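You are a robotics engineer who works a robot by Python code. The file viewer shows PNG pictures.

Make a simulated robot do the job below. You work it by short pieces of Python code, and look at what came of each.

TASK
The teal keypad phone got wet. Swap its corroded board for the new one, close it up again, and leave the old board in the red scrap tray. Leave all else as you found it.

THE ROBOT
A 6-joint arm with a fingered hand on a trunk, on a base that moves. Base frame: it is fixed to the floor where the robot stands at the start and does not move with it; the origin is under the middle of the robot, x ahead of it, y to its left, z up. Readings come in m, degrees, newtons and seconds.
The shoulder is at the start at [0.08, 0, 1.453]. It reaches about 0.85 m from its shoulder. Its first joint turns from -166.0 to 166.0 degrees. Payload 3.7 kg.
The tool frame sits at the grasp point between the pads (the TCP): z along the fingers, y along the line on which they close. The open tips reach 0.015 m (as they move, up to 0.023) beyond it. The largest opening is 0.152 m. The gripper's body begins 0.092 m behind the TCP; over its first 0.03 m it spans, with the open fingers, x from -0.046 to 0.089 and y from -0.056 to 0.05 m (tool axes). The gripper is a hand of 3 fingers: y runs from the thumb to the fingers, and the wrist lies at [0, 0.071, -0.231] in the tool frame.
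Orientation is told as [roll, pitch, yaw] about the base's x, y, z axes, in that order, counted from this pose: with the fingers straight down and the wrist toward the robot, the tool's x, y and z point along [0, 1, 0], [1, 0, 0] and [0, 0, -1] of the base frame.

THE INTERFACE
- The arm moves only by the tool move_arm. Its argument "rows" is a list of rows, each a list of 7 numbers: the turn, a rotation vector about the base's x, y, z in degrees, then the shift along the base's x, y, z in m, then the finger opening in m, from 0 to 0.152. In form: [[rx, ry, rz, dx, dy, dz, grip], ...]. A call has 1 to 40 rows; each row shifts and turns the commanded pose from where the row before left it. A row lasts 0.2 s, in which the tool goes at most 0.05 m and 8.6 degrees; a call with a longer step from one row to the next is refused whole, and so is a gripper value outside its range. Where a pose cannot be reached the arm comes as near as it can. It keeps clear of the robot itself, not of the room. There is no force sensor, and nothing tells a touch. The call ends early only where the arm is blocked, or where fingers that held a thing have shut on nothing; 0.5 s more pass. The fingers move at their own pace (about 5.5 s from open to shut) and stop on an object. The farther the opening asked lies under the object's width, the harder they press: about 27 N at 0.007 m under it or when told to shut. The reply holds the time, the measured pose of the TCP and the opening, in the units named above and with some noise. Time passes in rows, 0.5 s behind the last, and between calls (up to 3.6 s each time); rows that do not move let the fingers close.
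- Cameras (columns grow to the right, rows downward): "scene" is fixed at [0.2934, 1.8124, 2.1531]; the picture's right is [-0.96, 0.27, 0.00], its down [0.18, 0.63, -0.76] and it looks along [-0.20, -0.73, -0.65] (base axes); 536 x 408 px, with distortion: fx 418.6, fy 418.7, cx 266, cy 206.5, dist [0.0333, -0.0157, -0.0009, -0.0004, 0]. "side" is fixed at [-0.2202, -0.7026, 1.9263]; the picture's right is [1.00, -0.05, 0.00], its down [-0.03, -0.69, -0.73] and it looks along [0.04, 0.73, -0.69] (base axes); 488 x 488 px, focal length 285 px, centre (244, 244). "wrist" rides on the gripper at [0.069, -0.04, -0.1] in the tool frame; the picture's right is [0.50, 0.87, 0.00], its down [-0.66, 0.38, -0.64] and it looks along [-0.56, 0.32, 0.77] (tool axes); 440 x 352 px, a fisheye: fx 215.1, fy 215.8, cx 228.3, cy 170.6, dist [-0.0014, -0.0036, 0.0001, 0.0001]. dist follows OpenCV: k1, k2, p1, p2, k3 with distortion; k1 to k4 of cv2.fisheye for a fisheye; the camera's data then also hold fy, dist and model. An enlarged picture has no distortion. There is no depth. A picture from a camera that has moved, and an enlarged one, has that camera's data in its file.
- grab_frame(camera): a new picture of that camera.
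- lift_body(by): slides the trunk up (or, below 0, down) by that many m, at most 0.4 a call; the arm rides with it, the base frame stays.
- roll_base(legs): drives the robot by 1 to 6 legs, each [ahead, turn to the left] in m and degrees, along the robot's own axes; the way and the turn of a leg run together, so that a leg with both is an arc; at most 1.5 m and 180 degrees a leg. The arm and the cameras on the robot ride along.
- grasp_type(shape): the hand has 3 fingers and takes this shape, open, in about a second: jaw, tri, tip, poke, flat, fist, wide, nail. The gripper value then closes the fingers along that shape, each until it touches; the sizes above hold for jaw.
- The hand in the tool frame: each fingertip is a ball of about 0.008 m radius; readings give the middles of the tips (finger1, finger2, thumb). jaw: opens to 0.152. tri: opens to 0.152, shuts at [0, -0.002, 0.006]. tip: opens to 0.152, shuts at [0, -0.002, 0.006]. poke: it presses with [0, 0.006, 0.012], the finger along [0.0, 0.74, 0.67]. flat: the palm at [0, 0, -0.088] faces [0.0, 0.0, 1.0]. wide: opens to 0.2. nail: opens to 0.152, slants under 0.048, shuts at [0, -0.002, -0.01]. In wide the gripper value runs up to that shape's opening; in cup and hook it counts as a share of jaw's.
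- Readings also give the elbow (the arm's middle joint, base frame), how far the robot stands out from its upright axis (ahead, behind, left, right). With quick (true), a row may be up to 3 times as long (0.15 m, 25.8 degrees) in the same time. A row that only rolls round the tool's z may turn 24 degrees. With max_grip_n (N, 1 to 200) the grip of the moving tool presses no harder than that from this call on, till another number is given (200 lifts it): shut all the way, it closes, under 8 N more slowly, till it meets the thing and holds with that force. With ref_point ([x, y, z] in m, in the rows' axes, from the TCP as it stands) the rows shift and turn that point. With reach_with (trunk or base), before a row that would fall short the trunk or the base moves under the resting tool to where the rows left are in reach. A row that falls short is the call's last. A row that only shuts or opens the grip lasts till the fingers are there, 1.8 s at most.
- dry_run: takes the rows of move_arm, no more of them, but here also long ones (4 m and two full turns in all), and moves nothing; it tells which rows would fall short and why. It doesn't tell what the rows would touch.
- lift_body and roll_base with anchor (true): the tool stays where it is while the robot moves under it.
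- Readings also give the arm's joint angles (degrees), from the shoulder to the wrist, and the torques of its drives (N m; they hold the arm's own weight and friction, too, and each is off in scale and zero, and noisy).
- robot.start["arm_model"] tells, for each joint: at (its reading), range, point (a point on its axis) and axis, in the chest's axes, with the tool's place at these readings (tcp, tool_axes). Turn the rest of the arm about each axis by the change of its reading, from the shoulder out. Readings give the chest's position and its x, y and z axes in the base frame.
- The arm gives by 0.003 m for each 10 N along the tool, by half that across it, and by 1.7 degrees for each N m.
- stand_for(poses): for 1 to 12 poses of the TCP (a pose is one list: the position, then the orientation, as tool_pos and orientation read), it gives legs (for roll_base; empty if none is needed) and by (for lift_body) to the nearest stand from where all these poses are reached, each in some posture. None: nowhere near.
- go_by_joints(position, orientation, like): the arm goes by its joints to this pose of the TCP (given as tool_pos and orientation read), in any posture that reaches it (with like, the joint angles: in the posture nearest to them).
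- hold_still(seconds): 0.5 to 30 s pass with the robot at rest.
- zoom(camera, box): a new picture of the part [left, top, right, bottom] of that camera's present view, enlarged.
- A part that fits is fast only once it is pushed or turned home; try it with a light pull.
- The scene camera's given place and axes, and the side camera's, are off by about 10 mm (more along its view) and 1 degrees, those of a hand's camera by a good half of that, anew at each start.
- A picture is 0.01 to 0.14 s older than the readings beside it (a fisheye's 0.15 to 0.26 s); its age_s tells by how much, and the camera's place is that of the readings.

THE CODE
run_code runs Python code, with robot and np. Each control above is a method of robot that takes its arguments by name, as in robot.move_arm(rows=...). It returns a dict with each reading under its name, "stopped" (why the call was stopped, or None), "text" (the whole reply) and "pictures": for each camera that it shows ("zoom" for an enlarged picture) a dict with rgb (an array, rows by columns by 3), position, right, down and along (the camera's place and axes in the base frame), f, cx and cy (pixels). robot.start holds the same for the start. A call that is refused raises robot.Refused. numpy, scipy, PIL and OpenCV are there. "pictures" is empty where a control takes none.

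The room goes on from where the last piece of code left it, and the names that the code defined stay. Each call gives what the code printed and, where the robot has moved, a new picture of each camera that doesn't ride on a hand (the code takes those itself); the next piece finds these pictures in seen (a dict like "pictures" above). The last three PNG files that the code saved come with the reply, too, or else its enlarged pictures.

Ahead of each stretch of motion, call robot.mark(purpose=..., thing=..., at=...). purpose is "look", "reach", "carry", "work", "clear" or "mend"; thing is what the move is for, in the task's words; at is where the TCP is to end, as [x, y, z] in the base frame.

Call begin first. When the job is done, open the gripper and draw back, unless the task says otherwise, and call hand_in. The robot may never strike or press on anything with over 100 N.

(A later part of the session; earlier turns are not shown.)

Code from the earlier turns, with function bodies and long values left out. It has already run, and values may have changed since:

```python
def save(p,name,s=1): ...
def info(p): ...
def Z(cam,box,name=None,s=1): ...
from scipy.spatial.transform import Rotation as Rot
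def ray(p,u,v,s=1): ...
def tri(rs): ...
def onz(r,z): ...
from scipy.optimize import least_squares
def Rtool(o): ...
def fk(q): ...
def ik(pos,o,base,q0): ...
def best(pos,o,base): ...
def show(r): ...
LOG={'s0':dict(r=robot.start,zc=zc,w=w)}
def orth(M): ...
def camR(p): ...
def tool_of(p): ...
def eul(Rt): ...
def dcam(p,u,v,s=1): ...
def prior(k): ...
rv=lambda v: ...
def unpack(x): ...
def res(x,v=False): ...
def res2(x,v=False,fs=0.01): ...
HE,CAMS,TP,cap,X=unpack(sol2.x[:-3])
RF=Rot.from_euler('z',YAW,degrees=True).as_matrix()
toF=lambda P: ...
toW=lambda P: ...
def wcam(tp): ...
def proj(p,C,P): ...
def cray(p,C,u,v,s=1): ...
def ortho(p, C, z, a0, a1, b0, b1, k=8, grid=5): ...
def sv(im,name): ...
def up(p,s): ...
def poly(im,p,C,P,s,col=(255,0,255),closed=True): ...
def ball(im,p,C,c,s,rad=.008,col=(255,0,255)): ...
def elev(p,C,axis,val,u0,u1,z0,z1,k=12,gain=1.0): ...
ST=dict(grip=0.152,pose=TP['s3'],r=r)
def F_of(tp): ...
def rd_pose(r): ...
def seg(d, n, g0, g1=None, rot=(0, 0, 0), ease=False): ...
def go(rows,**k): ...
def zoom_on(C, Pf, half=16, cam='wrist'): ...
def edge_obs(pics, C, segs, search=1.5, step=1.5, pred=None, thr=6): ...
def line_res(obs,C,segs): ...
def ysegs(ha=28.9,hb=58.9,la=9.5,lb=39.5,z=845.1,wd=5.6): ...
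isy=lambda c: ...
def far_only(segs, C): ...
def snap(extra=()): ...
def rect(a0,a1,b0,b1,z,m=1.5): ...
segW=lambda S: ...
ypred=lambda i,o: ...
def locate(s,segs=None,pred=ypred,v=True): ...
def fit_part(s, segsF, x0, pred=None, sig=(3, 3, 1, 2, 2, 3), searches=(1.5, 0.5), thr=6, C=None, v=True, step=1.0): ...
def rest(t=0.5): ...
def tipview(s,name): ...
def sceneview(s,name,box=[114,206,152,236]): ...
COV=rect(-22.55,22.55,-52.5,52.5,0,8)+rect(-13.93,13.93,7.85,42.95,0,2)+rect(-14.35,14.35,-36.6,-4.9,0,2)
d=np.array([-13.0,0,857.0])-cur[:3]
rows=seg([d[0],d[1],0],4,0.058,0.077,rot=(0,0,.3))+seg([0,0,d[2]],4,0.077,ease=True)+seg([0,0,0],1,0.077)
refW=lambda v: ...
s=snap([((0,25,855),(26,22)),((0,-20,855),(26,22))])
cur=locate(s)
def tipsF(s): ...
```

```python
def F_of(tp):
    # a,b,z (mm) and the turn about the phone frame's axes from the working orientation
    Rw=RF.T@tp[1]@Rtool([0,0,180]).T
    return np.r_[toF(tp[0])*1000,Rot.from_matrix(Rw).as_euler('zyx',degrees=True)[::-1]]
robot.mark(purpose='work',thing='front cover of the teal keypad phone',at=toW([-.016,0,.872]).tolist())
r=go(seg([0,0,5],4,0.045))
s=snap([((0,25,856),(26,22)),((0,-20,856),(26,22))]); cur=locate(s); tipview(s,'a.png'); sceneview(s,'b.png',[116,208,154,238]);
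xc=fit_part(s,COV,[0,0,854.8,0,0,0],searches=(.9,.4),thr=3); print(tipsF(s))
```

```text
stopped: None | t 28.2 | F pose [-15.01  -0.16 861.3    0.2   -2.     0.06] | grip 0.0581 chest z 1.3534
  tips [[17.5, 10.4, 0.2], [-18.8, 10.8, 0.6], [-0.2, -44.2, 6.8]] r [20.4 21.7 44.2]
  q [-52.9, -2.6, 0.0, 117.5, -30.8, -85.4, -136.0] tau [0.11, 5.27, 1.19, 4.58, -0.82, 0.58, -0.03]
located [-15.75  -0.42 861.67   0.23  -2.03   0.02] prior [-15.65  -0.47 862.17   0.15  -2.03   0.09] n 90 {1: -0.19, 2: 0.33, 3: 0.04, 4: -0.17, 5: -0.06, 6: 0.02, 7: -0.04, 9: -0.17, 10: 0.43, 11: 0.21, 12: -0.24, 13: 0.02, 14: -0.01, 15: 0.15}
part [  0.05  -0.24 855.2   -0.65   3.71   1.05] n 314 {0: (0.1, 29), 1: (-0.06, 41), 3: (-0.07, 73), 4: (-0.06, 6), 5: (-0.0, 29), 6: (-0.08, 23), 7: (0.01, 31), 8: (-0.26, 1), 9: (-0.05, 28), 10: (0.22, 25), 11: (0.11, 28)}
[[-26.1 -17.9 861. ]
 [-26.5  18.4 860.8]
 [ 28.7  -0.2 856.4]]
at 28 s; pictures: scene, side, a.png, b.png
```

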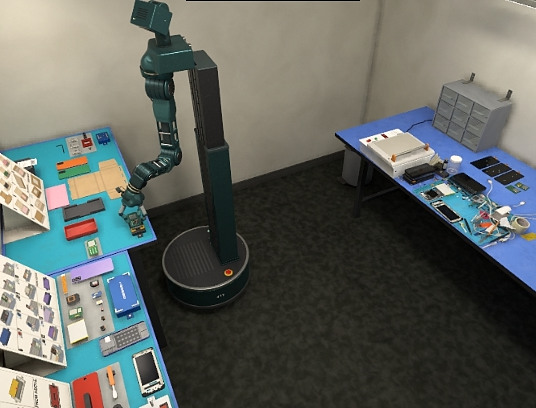

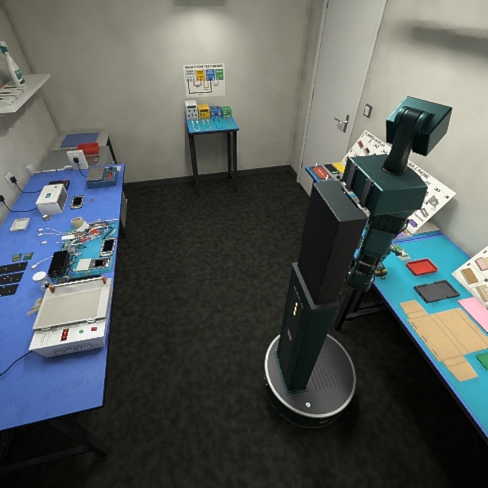

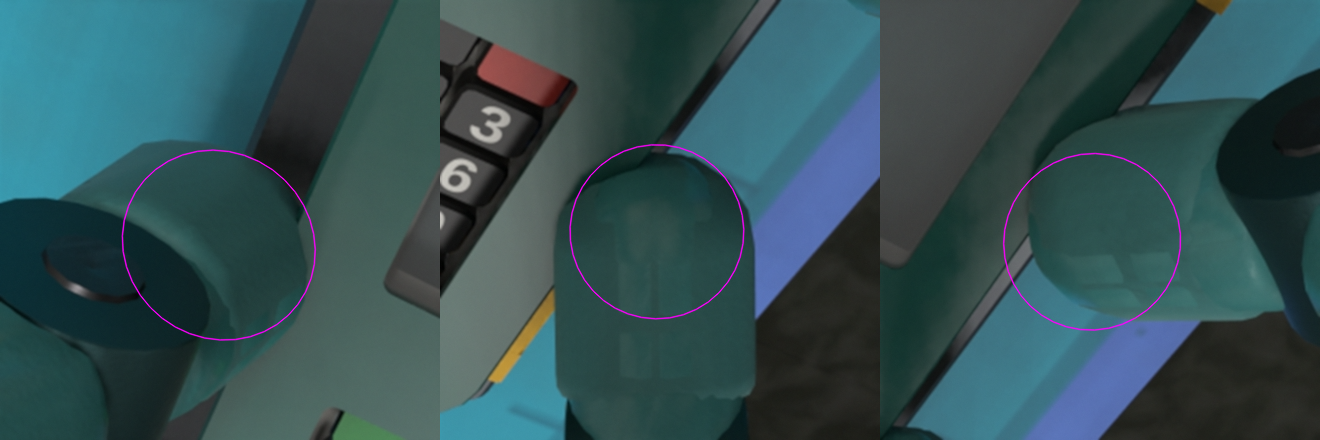

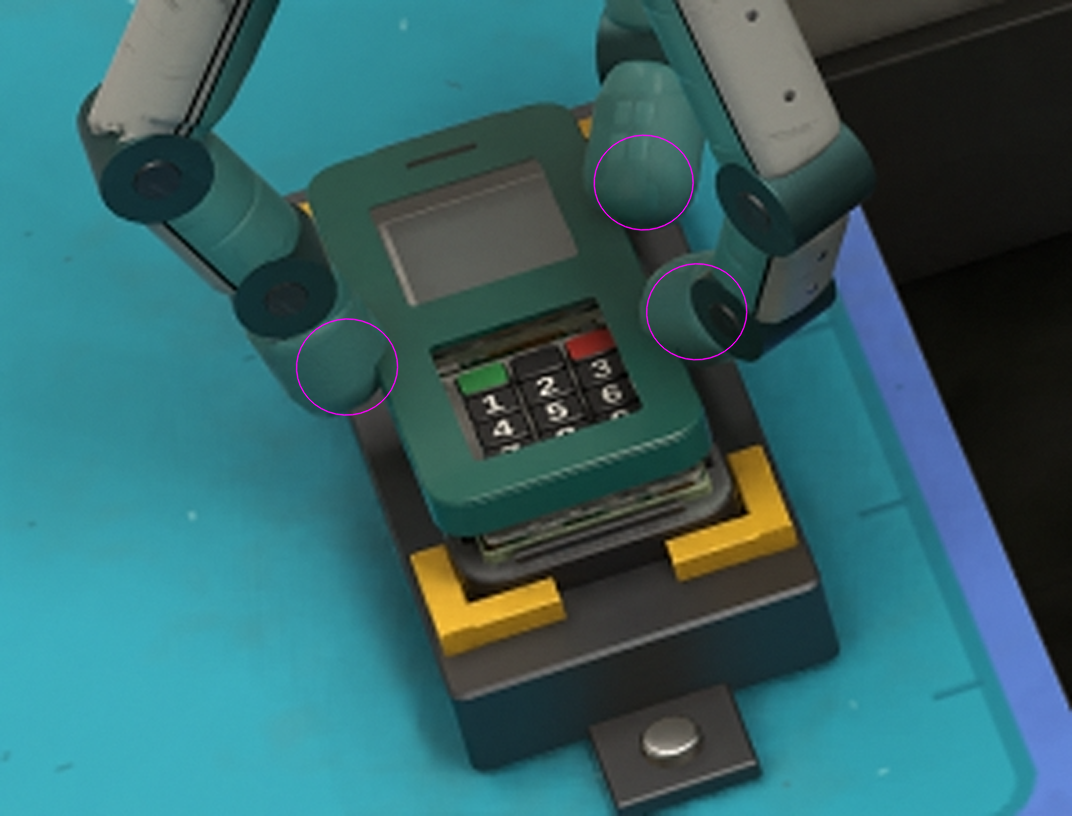

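```python
robot.mark(purpose='carry',thing='front cover of the teal keypad phone',at=toW([.06,-.13,.835]).tolist())
r=go(seg([0,0,18],6,0.045,ease=True)+seg([0,0,0],1,0.045),max_grip_n=12)
s=snap([((0,30,880),(28,26)),((0,-25,876),(28,30))]); cur=locate(s); save(s['w'],'a.png',2); pz=sceneview(s,'b.png',[114,204,154,238]); print(tipsF(s))
sv(ortho(s['pics'],s['C'],.877,-40,40,-65,65,7),'c.png')
```

```text
stopped: None | t 29.8 | F pose [-15.6    0.46 879.4    0.1   -2.1    0.05] | grip 0.0581 chest z 1.3533
  tips [[19.5, 11.1, 1.9], [-20.8, 12.7, 1.9], [-0.2, -44.2, 6.8]] r [22.4 24.4 44.2]
  q [-53.0, -1.7, 0.0, 120.4, -30.7, -88.7, -137.9] tau [0.27, 5.6, 1.24, 4.42, -0.57, 0.6, -0.04]
located [-15.66  -0.02 879.     0.03  -1.99   0.07] prior [-16.05   0.74 879.04   0.13  -2.02   0.1 ] n 83 {0: 0.25, 1: 0.01, 2: -0.13, 3: 0.08, 4: -0.01, 5: 0.06, 6: -0.02, 7: -0.04, 10: 0.0, 11: 0.0, 13: 0.18, 14: -0.04, 15: 0.04}
[[-26.7 -19.5 876.7]
 [-28.3  20.8 876.7]
 [ 28.8   0.2 873.7]]
at 30 s; pictures: scene, side, a.png, b.png, c.png
```

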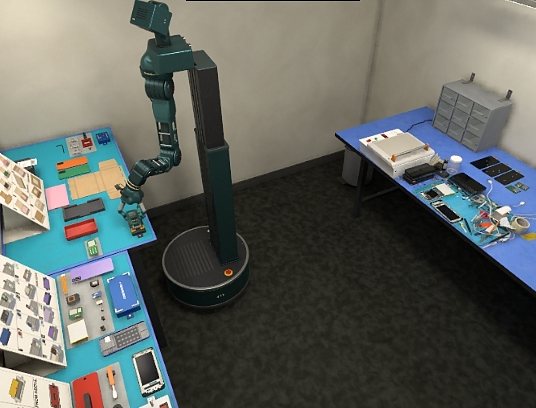

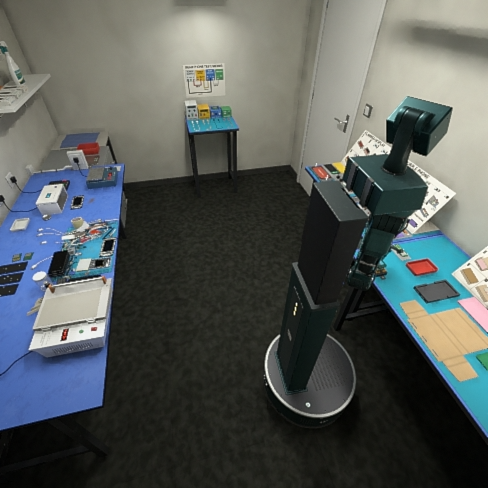

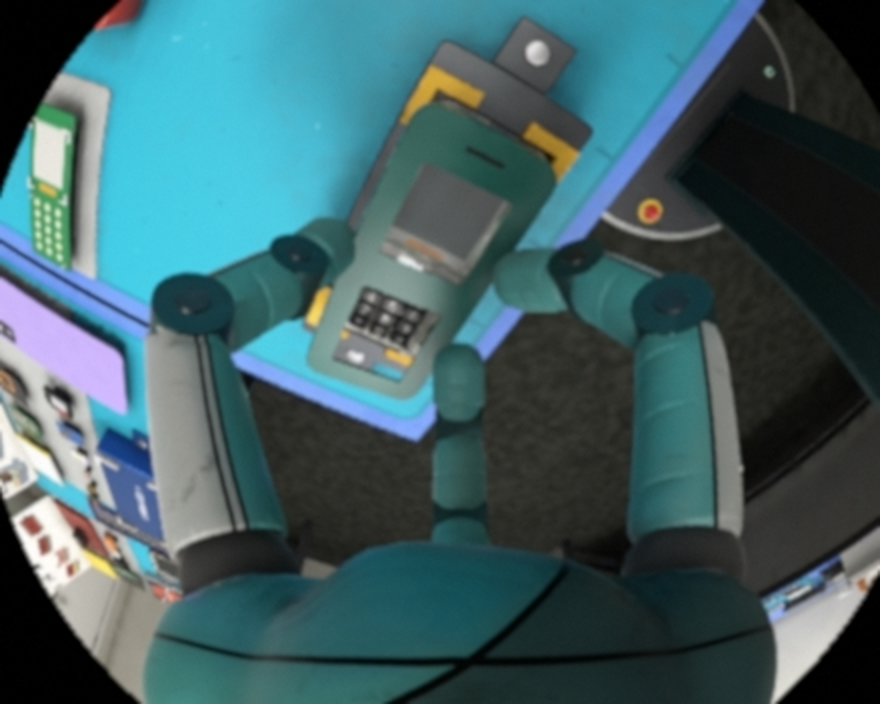

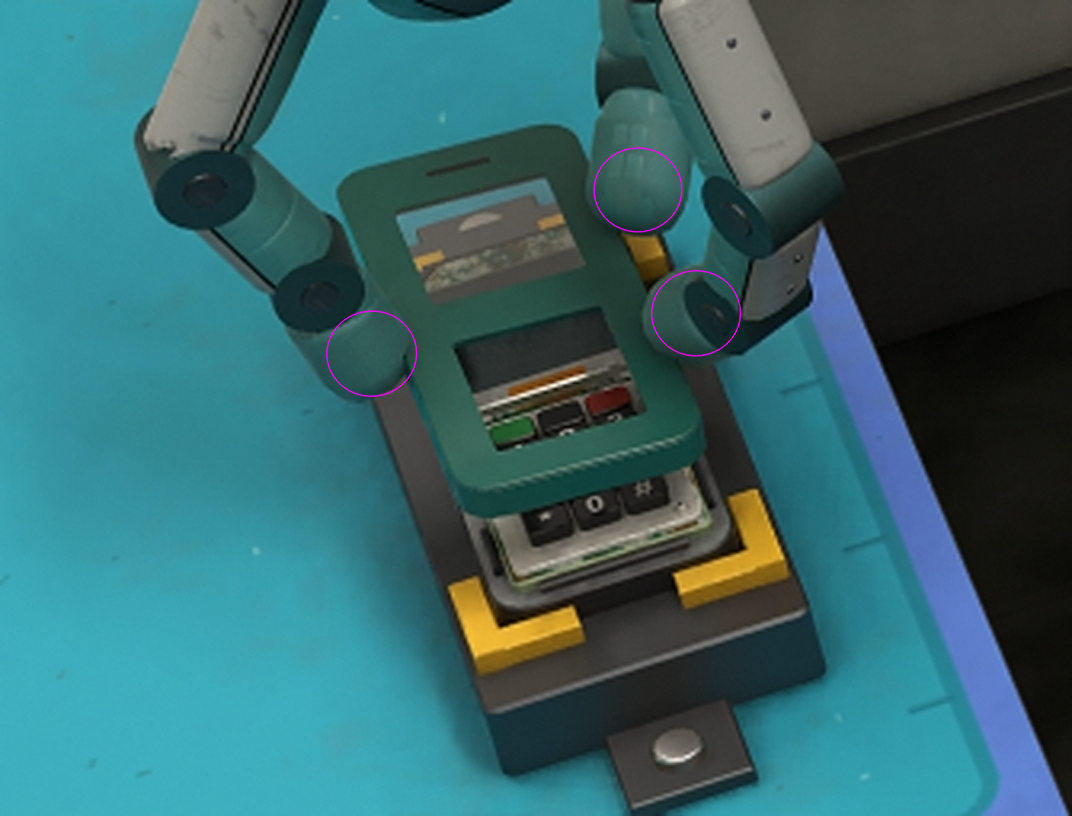

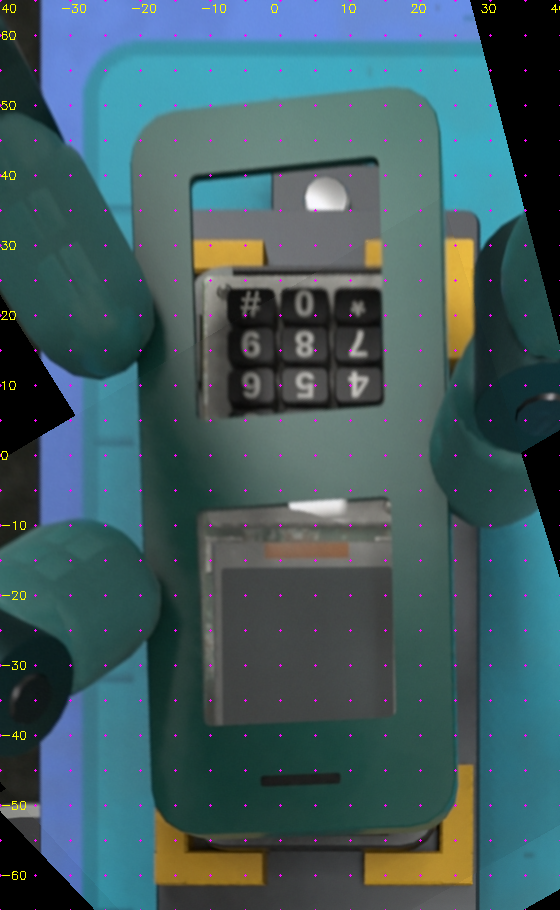

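```python
def pose_from_rays(prs,x0):
    def f(x):
        Rm=rv(np.radians(x[3:])); return np.concatenate([np.cross(toW((x[:3]+Rm@np.array(P,float))/1000)-o,d)*1000*wt for P,(o,d),wt in prs])
    so=least_squares(f,np.array(x0,float),loss='soft_l1',f_scale=.3); print('pose',so.x.round(2),'rms',np.sqrt(np.mean(so.fun**2)*1.5).round(2)); return so.x
def oray(C,z,a0,b1,k,u,v):
    P=toW(np.array([a0+u/k,b1-v/k,z*1000])/1000); d=P-C[0]; return C[0],d/np.linalg.norm(d)
CP=[(-13.93,42.95,0),(13.93,42.95,0),(13.93,7.85,0),(-13.93,7.85,0),(-14.35,-4.9,0),(14.35,-4.9,0),(14.35,-36.6,0),(-14.35,-36.6,0)]
wo=[(190,179),(378,157),(383,404),(198,419),(198,512),(391,496),(396,716),(205,727)]
sc=[(647,411),(496,452),(452,345),(602,305),(584,266),(434,304),(395,209),(547,176)]
xc=pose_from_rays([(P,oray(s['C'],.877,-40,65,7,*uv),1) for P,uv in zip(CP,wo)]+[(P,cray(pz,CAMS['scene'],*uv,2),.5) for P,uv in zip(CP,sc)],[0,0,877,0,0,0])
xc2=fit_part(s,COV,xc,searches=(.7,.4),thr=3)
```

```text
pose [  1.23  -0.64 874.75   1.47  -5.55   1.41] rms 0.16
part [  1.4   -0.89 875.37   1.19  -4.22   1.62] n 431 {0: (-0.03, 29), 1: (-0.12, 82), 2: (0.04, 29), 3: (-0.07, 76), 4: (-0.02, 24), 5: (0.04, 31), 6: (-0.1, 24), 7: (0.36, 31), 8: (-0.0, 25), 9: (0.14, 28), 10: (0.01, 24), 11: (0.24, 28)}
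at 30 s; pictures: none, as the robot has not moved
```

```python
from scipy.interpolate import PchipInterpolator
def path(pts,n,g0,g1=None,rot=(0,0,0),gspan=(0,1),rspan=(0,1)):
    # flowing path through relative waypoints (mm, phone frame), eased at both ends
    g1=g0 if g1 is None else g1
    P=np.vstack([[0,0,0],pts]).astype(float); L=np.r_[0,np.cumsum(np.linalg.norm(np.diff(P,axis=0),axis=1)**.75)]; L/=L[-1]
    s=np.linspace(0,1,n+1); w=(1-np.cos(np.pi*s))/2*0.55+0.45*s
    Q=PchipInterpolator(L,P)(w); rW=RF@np.array(rot,float)
    cl=lambda x,sp:np.clip((x-sp[0])/(sp[1]-sp[0]),0,1)
    wr=cl(w,rspan); wg=cl(s,gspan)
    return [[*(rW*(wr[i+1]-wr[i])),*(RF@(Q[i+1]-Q[i])/1000),g0+(g1-g0)*wg[i+1]] for i in range(n)]
robot.mark(purpose='carry',thing='front cover of the teal keypad phone',at=toW([.081,-.058,.837]).tolist())
r=go(path([[45,-25,0],[92,-54,-15],[96.7,-57.2,-38.5]],13,0.045,rot=(-1.3,0,-1.5))+seg([0,0,0],1,0.045),ref_point=refW([17,-.8,-4]))
def snap0(extra=()):
    w=robot.grab_frame(camera='wrist')['pictures']['wrist']; t,Rt=tool_of(w); t2,R2=rd_pose(ST['r'])
    tp=((t+t2)/2,orth(Rt+R2)); C=wcam(tp)
    pics=[zoom_on(C,p,h) for p,h in extra]
    return dict(w=w,prior=tp,pose=tp,C=C,pics=[p for p in pics if p is not None],r=ST['r'])
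s7=snap([((0,25,850),(28,26)),((0,-25,850),(28,30)),((98,-33,835),(28,30)),((98,-83,835),(28,30)),((200,65,835),(25,55))]); LOG['s7']=s7; cur=locate(s7); save(s7['w'],'a.png',2); pz=sceneview(s7,'b.png',[92,205,148,243]); print(tipsF(s7))
```

```text
stopped: None | t 33.1 | F pose [ 81.49 -55.01 840.8   -1.35  -1.87  -1.39] | grip 0.0581 chest z 1.3533
  tips [[19.5, 11.1, 1.9], [-20.8, 12.7, 1.9], [-0.2, -44.2, 6.8]] r [22.4 24.4 44.2]
  q [-33.3, 3.7, 0.0, 105.6, -22.2, -73.5, -149.5] tau [0.19, 6.73, 1.07, 4.78, -0.52, 0.68, -0.01]
located [ 80.25 -54.9  840.86  -1.24  -1.87  -1.31] prior [ 81.11 -55.11 840.72  -1.26  -1.9   -1.4 ] n 54 {4: -0.08, 5: 0.17, 6: -0.12, 7: -0.05, 8: 0.13, 9: 0.11, 10: -0.03}
[[ 68.8 -74.2 839. ]
 [ 68.1 -33.9 838.1]
 [124.6 -55.8 835.5]]
at 33 s; pictures: scene, side, a.png, b.png
```

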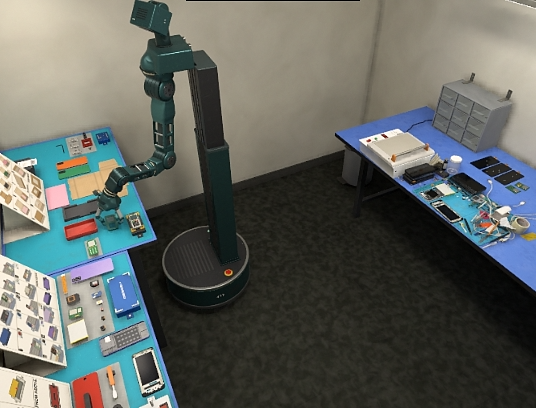

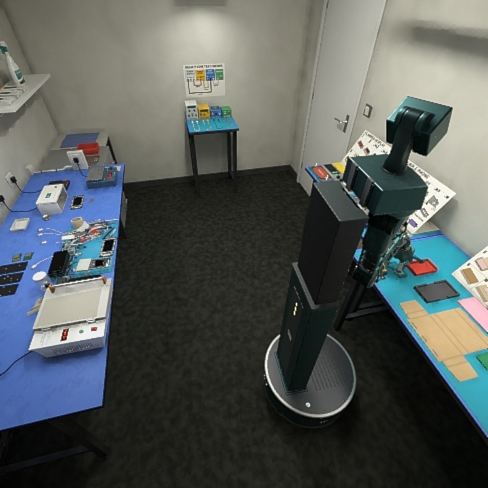

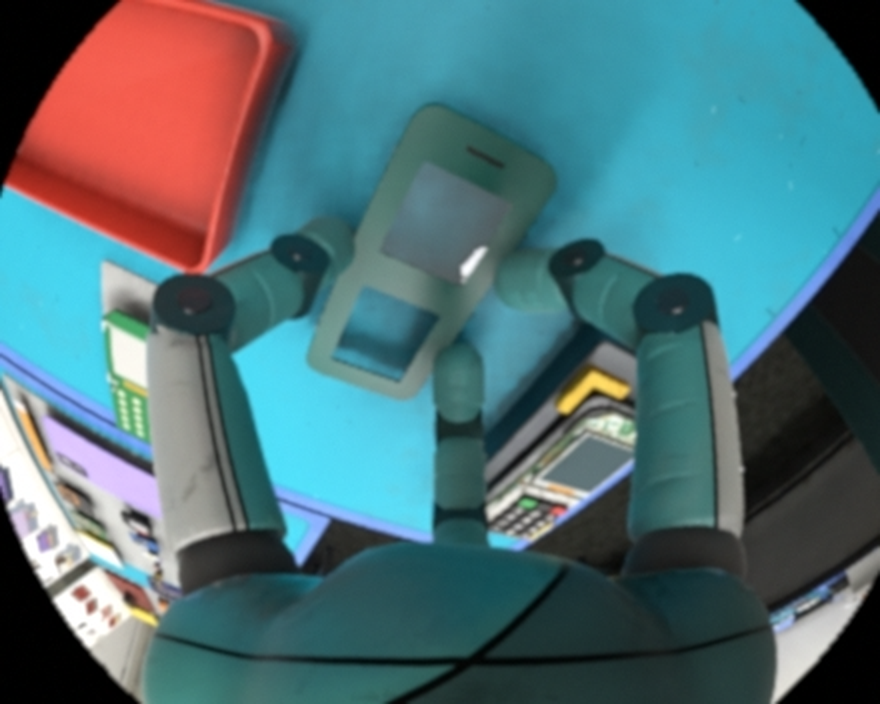

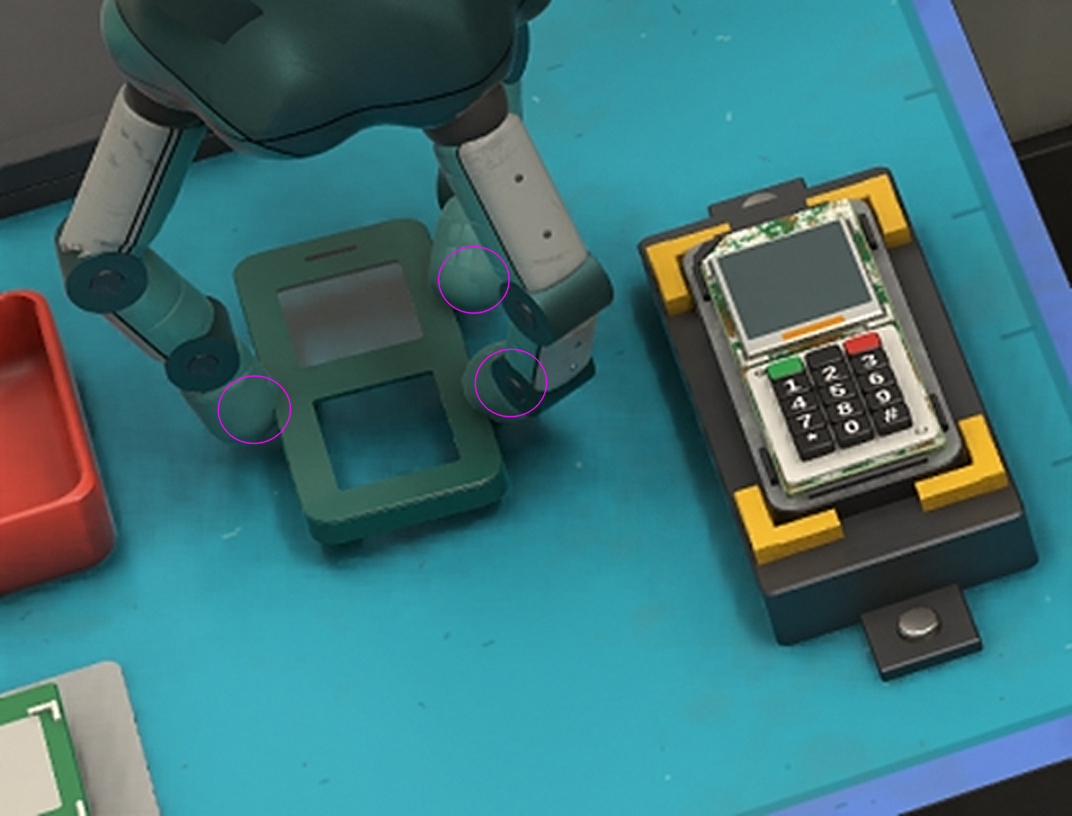

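```python
LOG['s7']['sc']=Z('scene',[120,208,152,234])
r=go(seg([0,0,-4.5],3,0.045)+seg([0,0,0],1,0.045),max_grip_n=5)
robot.mark(purpose='clear',thing='front cover of the teal keypad phone',at=toW([.081,-.055,.837]).tolist())
r=go(seg([0,0,0],1,0.080))
s8=snap([((0,25,850),(24,24)),((0,-25,850),(24,26)),((16,-25,850),(8,26)),((16,10,850),(8,22))]); LOG['s8']=s8; cur=locate(s8); pz=sceneview(s8,'a.png',[92,205,148,243]); print(tipsF(s8))
sv(np.hstack([up(s8['pics'][-1],1.6),up(s8['pics'][-2],1.6)]),'b.png'); save(LOG['s7']['sc'],'c.png',2)
```

```text
stopped: None | t 34.4 | F pose [ 81.11 -55.95 836.5   -1.15  -2.07  -1.39] | grip 0.0588 chest z 1.3533
  tips [[25.5, 13.7, 3.6], [-24.0, 14.3, 3.1], [-1.0, -41.7, 5.4]] r [28.9 27.9 41.7]
  q [-33.3, 3.7, 0.0, 104.8, -22.3, -72.7, -149.1] tau [0.16, 5.18, 1.25, 3.61, -0.28, 0.31, -0.01]
stopped: None | t 35.9 | F pose [ 81.9  -57.12 836.    -1.04  -1.78  -1.38] | grip 0.0804 chest z 1.3533
  tips [[42.0, 23.6, 5.5], [-40.9, 24.3, 4.6], [0.1, -49.1, 5.6]] r [48.2 47.6 49.1]
  q [-33.2, 3.6, 0.0, 104.8, -22.1, -72.6, -149.2] tau [0.01, 6.06, 1.16, 4.21, 0.01, 0.45, -0.01]
located [ 79.85 -54.53 835.68  -1.04  -1.79  -1.4 ] prior [ 81.96 -56.6  836.42  -1.    -1.75  -1.37] n 44 {4: -0.01, 5: -0.12, 6: -0.08, 7: -0.09, 8: 0.11, 9: -0.09, 10: 0.07, 12: -0.12, 15: -0.0}
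[[ 55.4 -96.  830.2]
 [ 56.7 -13.1 829.6]
 [129.1 -55.9 831.6]]
at 36 s; pictures: scene, side, a.png, b.png, c.png
```

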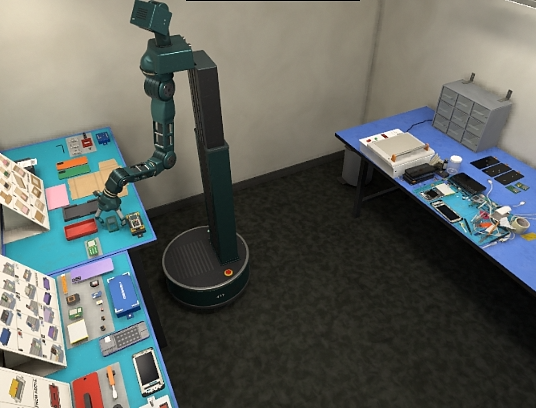

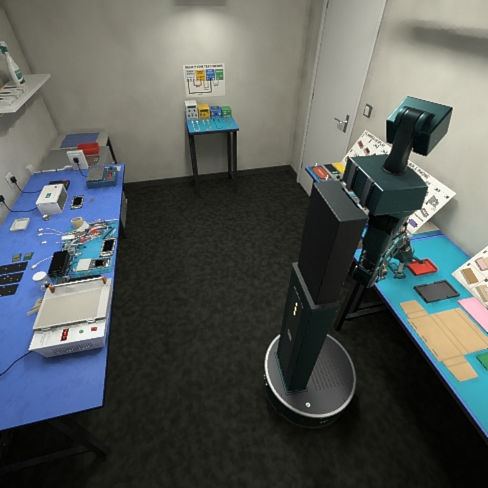

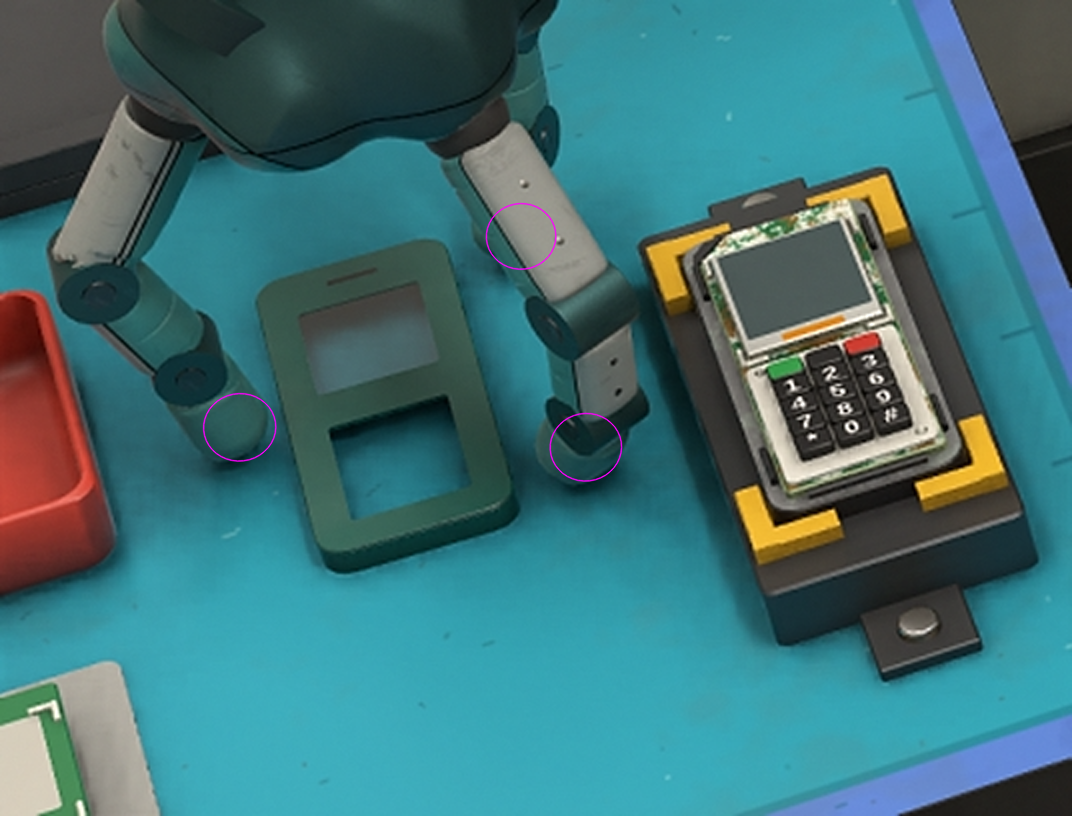

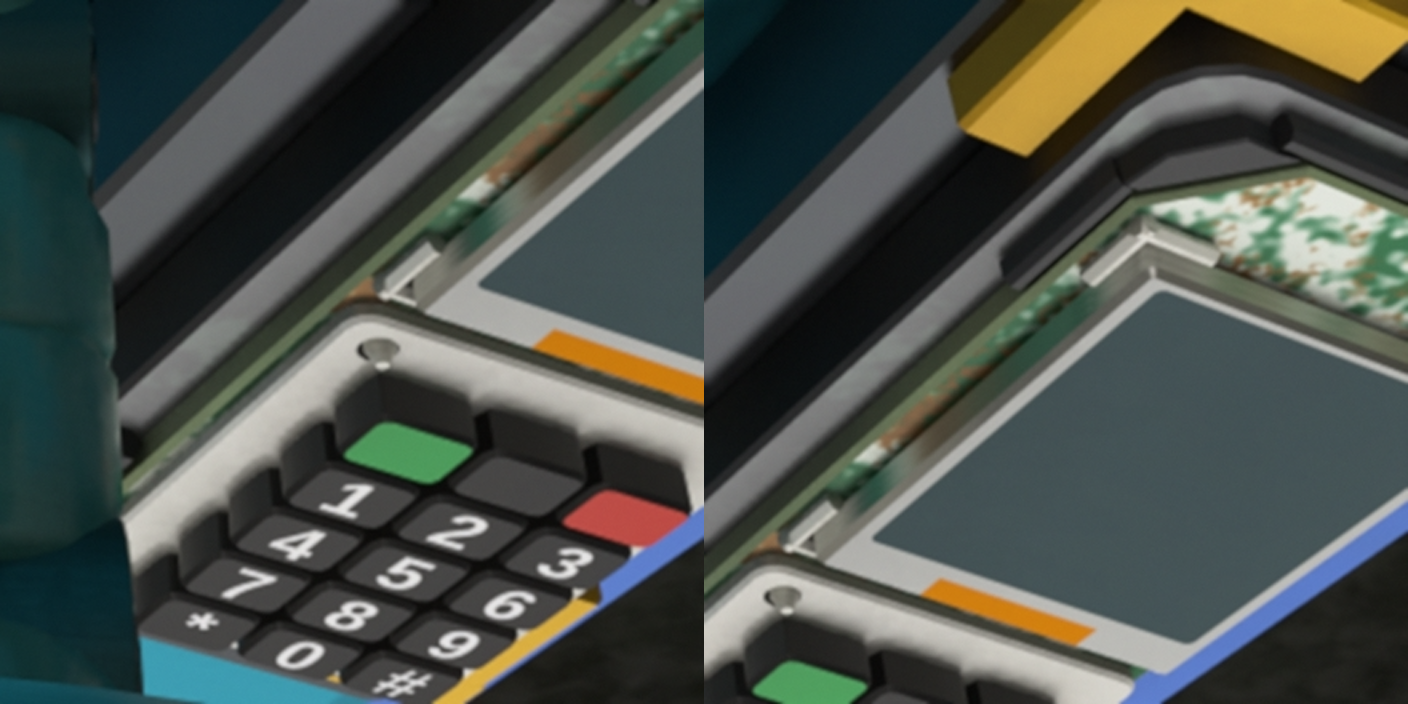

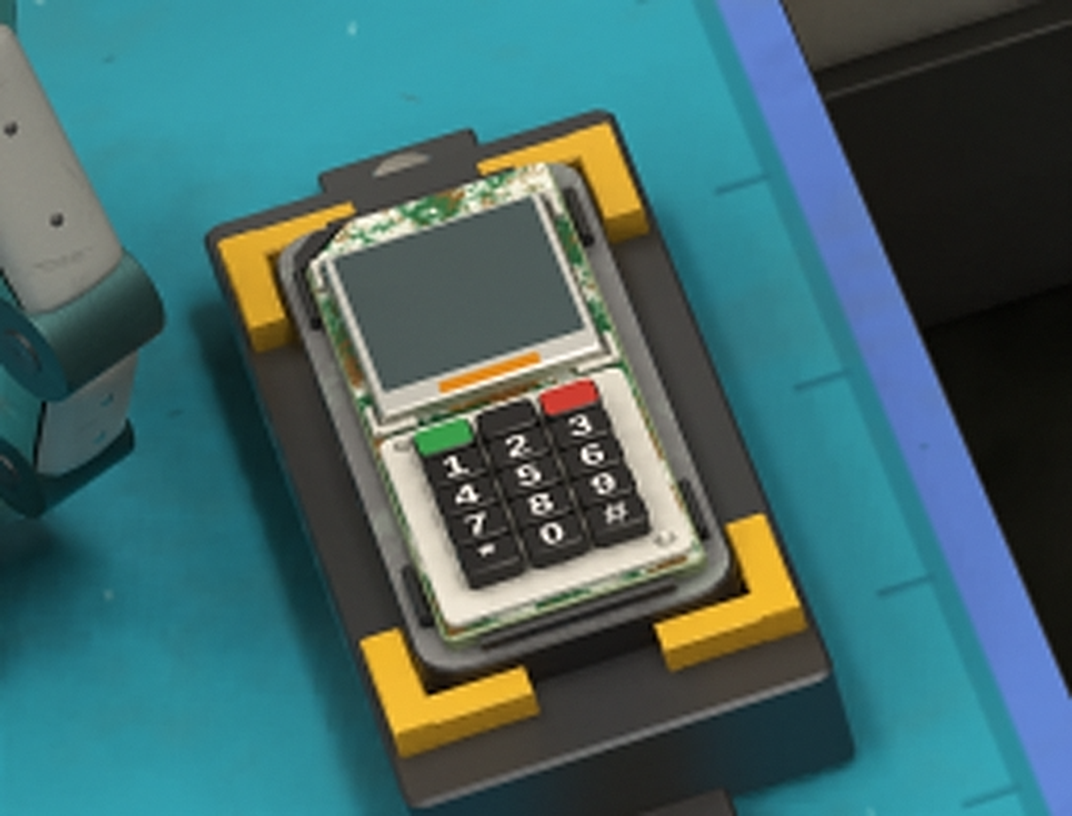

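```python
pa,pb=s8['pics'][-1],s8['pics'][-2]; psc=LOG['s7']['sc']
for n,p,uv,us in [('green',pa,(408,452),(444,438)),('glass+-',pb,(456,291),(333,259)),('glass++',pb,(169,540),(388,391)),('glass-+',pb,(487,645),(592,325)),('frame+-',pb,(448,274),(322,258)),('frame-+',pb,(463,674),(607,342)),('ch1',pb,(436,210),(308,265)),('ch2',pb,(604,178),(349,219)),('hole',pa,(378,350),(405,445))]:
    Xt,e=tri([cray(p,s8['C'],*uv,1.6),cray(psc,CAMS['scene'],*us,2)]); print(n,(toF(Xt)*1000).round(1),(e*1000).round(2))
sv(np.hstack([ortho(psc,CAMS['scene'],.8505,-30,30,-60,60,8),ortho(s8['pics'],s8['C'],.8505,-30,30,-60,60,8)]),'a.png')
sv(np.vstack([elev(pb,s8['C'],'a',18.7,-55,15,842,860,16,gain=1.5),elev(pa,s8['C'],'a',18.7,-25,45,842,860,16,gain=1.5)]),'b.png')
```

```text
green [  8.9  11.4 854.8] [0.16 0.16]
glass+- [ 14.9 -37.3 852.9] [0.05 0.05]
glass++ [ 14.   -4.8 852.8] [0.02 0.02]
glass-+ [-15.6  -4.9 852.8] [0.36 0.36]
frame+- [ 16.3 -38.4 852.9] [0.01 0.01]
frame-+ [-16.8  -0.5 852.6] [0.24 0.24]
ch1 [ 18.5 -40.8 850.3] [0.05 0.05]
ch2 [ 10.9 -48.3 850.2] [0.19 0.19]
hole [ 14.2   6.4 851.5] [0.1 0.1]
at 36 s; pictures: a.png, b.png
```

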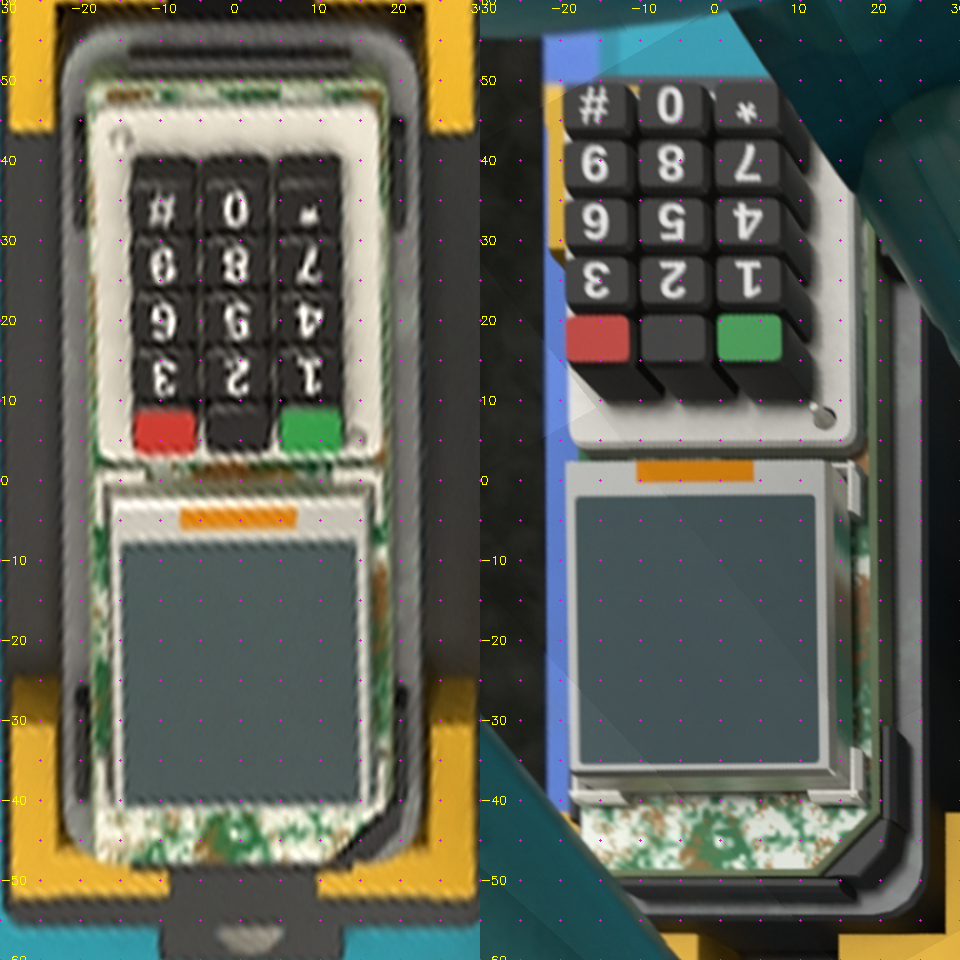

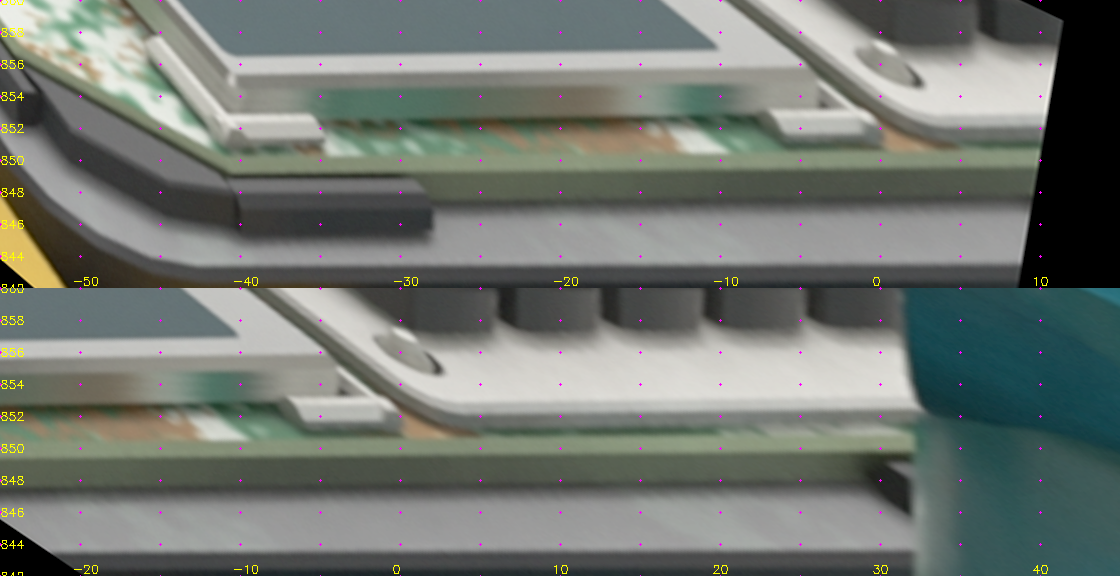

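```python
robot.mark(purpose='reach',thing='keypad of the teal phone',at=toW([0,.025,.85]).tolist())
cur=F_of(s8['prior'])
d=np.array([-3,22,890])-cur[:3]
r=go(path([[0,0,22],[d[0]*.35,d[1]*.35,50],d],13,0.080,0.12,rot=(1.2,1.95,1.4),gspan=(.4,1)))
r=robot.grasp_type(shape='nail'); ST['r']=r; show(r)
s9=snap([((0,25,850),(24,26)),((0,-25,850),(24,28)),((200,65,835),(25,55))]); LOG['s9']=s9; cur=locate(s9)
r=go(seg([0,0,-15],14,0.146,0.048,ease=True)+seg([0,0,0],5,0.048))
s10=snap([((0,25,850),(24,26)),((0,-25,850),(24,28))]); LOG['s10']=s10; cur=locate(s10)
tipview(s10,'a.png'); sceneview(s10,'b.png',[114,206,152,238]); print(tipsF(s10))
sv(np.hstack([ortho(s9['pics'],s9['C'],.8499,-28,28,-56,56,9),ortho(s9['pics'],s9['C'],.8528,-28,28,-56,56,9)]),'c.png')
```

```text
stopped: None | t 39.0 | F pose [ -2.8   22.65 889.8   -0.2   -0.1    0.05] | grip 0.1179 chest z 1.3533
  tips [[58.8, 34.8, 6.7], [-58.8, 33.4, 6.0], [0.8, -67.8, 6.6]] r [68.3 67.6 67.8]
  q [-53.1, 4.1, 0.0, 116.6, -29.7, -91.9, -139.1] tau [0.46, 6.19, 1.24, 4.83, -0.47, 0.47, 0.01]
stopped : None
clock : 39.9
tool_pos : [0.5156, 0.3018, 0.8898]
orientation : [0.2, 0.1, -169.1]
grip_width : 0.1474
shape : nail
fingertips : [[0.073, 0.0421, 0.0056], [-0.0714, 0.0417, 0.006], [0.0001, -0.083, 0.0057]]
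joint angles : [-53.0, 4.1, 0.0, 116.6, -29.6, -91.9, -139.1]
joint torques : [0.22, 6.72, 1.21, 4.5, -0.57, 0.57, -0.02]
robot x, y, heading : [0.219, 0.0167, 7.6]
chest position : [0.2162, 0.014, 1.3533]
located [ -3.23  21.94 889.42  -0.2   -0.11   0.12] prior [ -3.48  22.02 889.3   -0.2   -0.1    0.08] n 124 {0: 0.16, 1: -0.04, 2: 0.1, 3: -0.04, 4: 0.1, 5: -0.02, 6: -0.02, 7: -0.05, 8: 0.25, 9: 0.05, 10: 0.02, 11: 0.13, 12: 0.03, 13: 0.07, 14: -0.01, 15: 0.09}
stopped: None | t 46.2 | F pose [ -3.58  22.8  874.7   -0.2   -0.1    0.05] | grip 0.0483 chest z 1.3533
  tips [[27.8, 15.9, -9.7], [-28.4, 16.0, -10.3], [-0.2, -32.8, -10.3]] r [32.  32.6 32.8]
  q [-53.0, 3.1, 0.0, 114.4, -29.6, -89.1, -137.5] tau [0.36, 6.32, 1.14, 4.76, -0.56, 0.51, -0.03]
located [ -3.56  21.95 874.93  -0.21  -0.12   0.1 ] prior [ -3.53  22.79 874.48  -0.16  -0.12   0.05] n 98 {2: 0.09, 3: -0.02, 4: 0.07, 5: 0.02, 6: -0.03, 7: -0.06, 8: 0.28, 9: 0.06, 10: 0.01, 11: 0.13, 12: 0.06, 13: 0.13, 14: -0.01, 15: 0.09}
[[-19.4  -5.8 884.7]
 [-19.6  50.4 885.1]
 [ 29.2  22.2 885.3]]
at 46 s; pictures: scene, side, a.png, b.png, c.png
```

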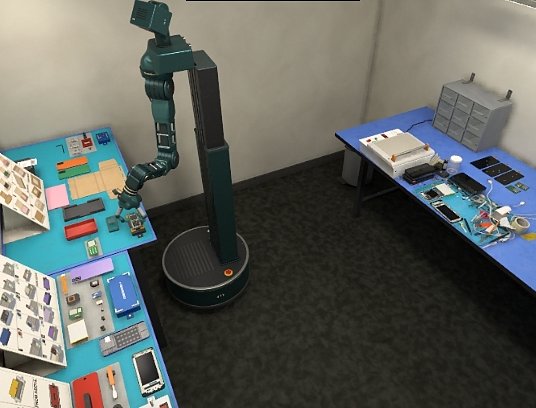

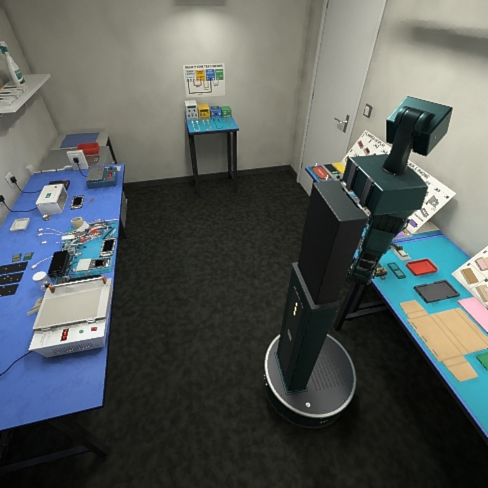

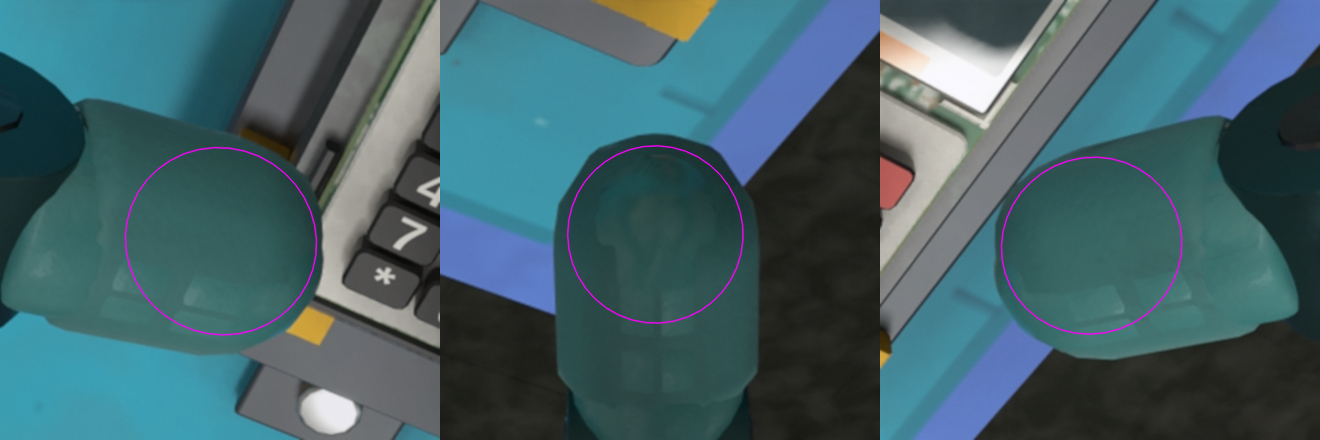

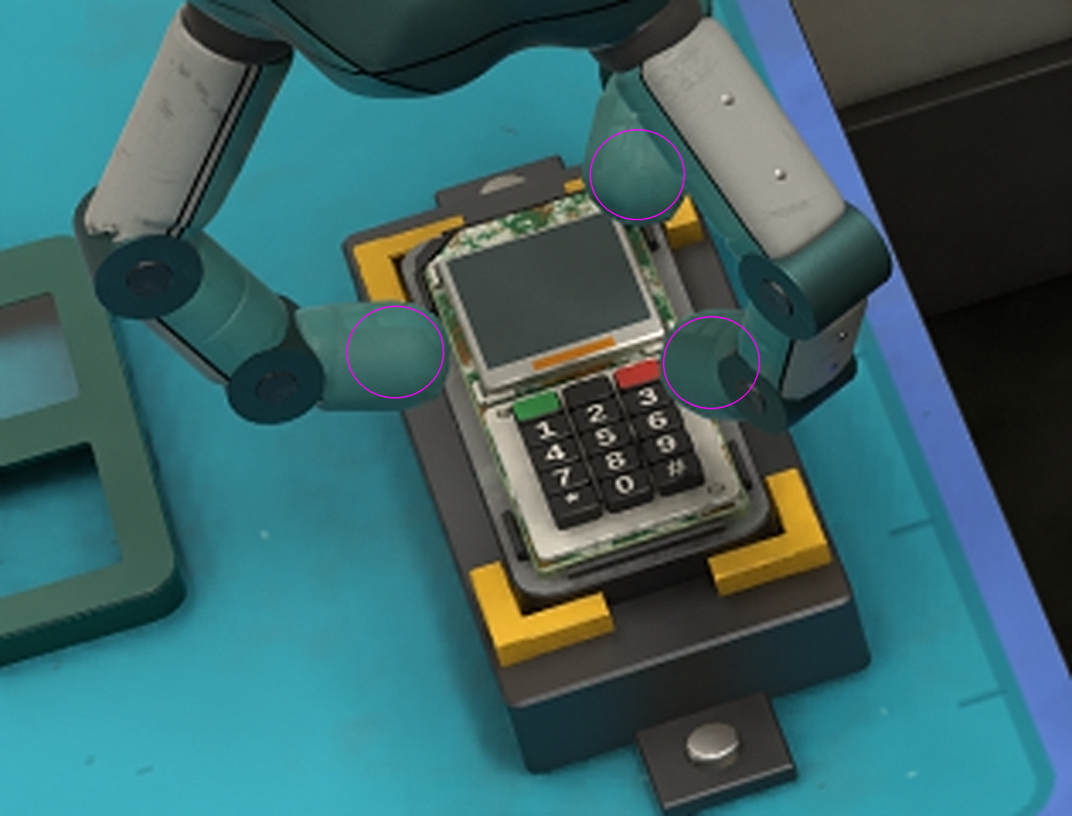

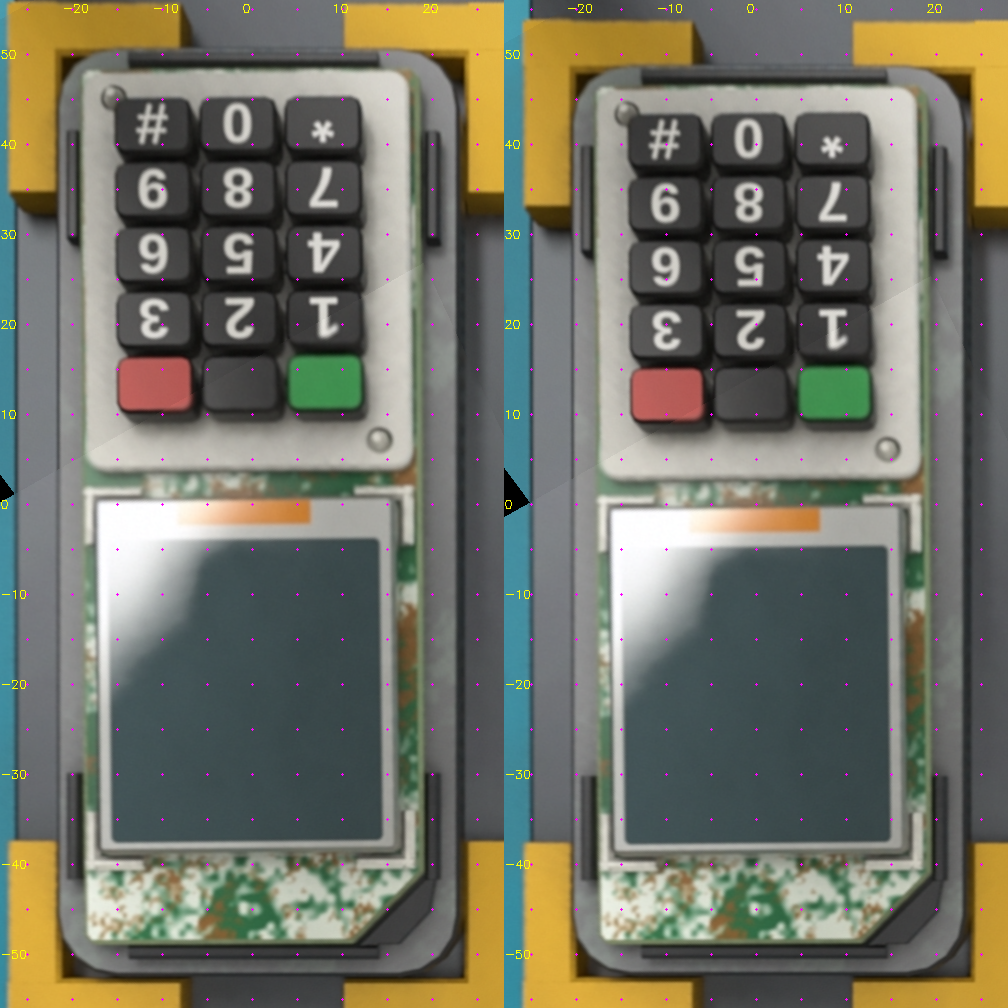

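```python
pt=Z('scene',[112,210,136,228]); save(pt,'a.png',2)
sv(elev(pt,CAMS['scene'],'b',22.2,10,90,860,930,12,gain=1.5),'b.png')
p1=zoom_on(s10['C'],(40,22,886),(24,14)); p2=zoom_on(s10['C'],(-25,-15,886),(18,22))
sv(np.hstack([(255*(up(p,1.6)/255.)**.65).astype(np.uint8) for p in (p1,p2)]),'c.png')
ps_=Z('side',[362,245,402,285]); LOG['s10']['side']=ps_; LOG['s10']['pt']=pt
```

```text
at 46 s; pictures: a.png, b.png, c.png
```

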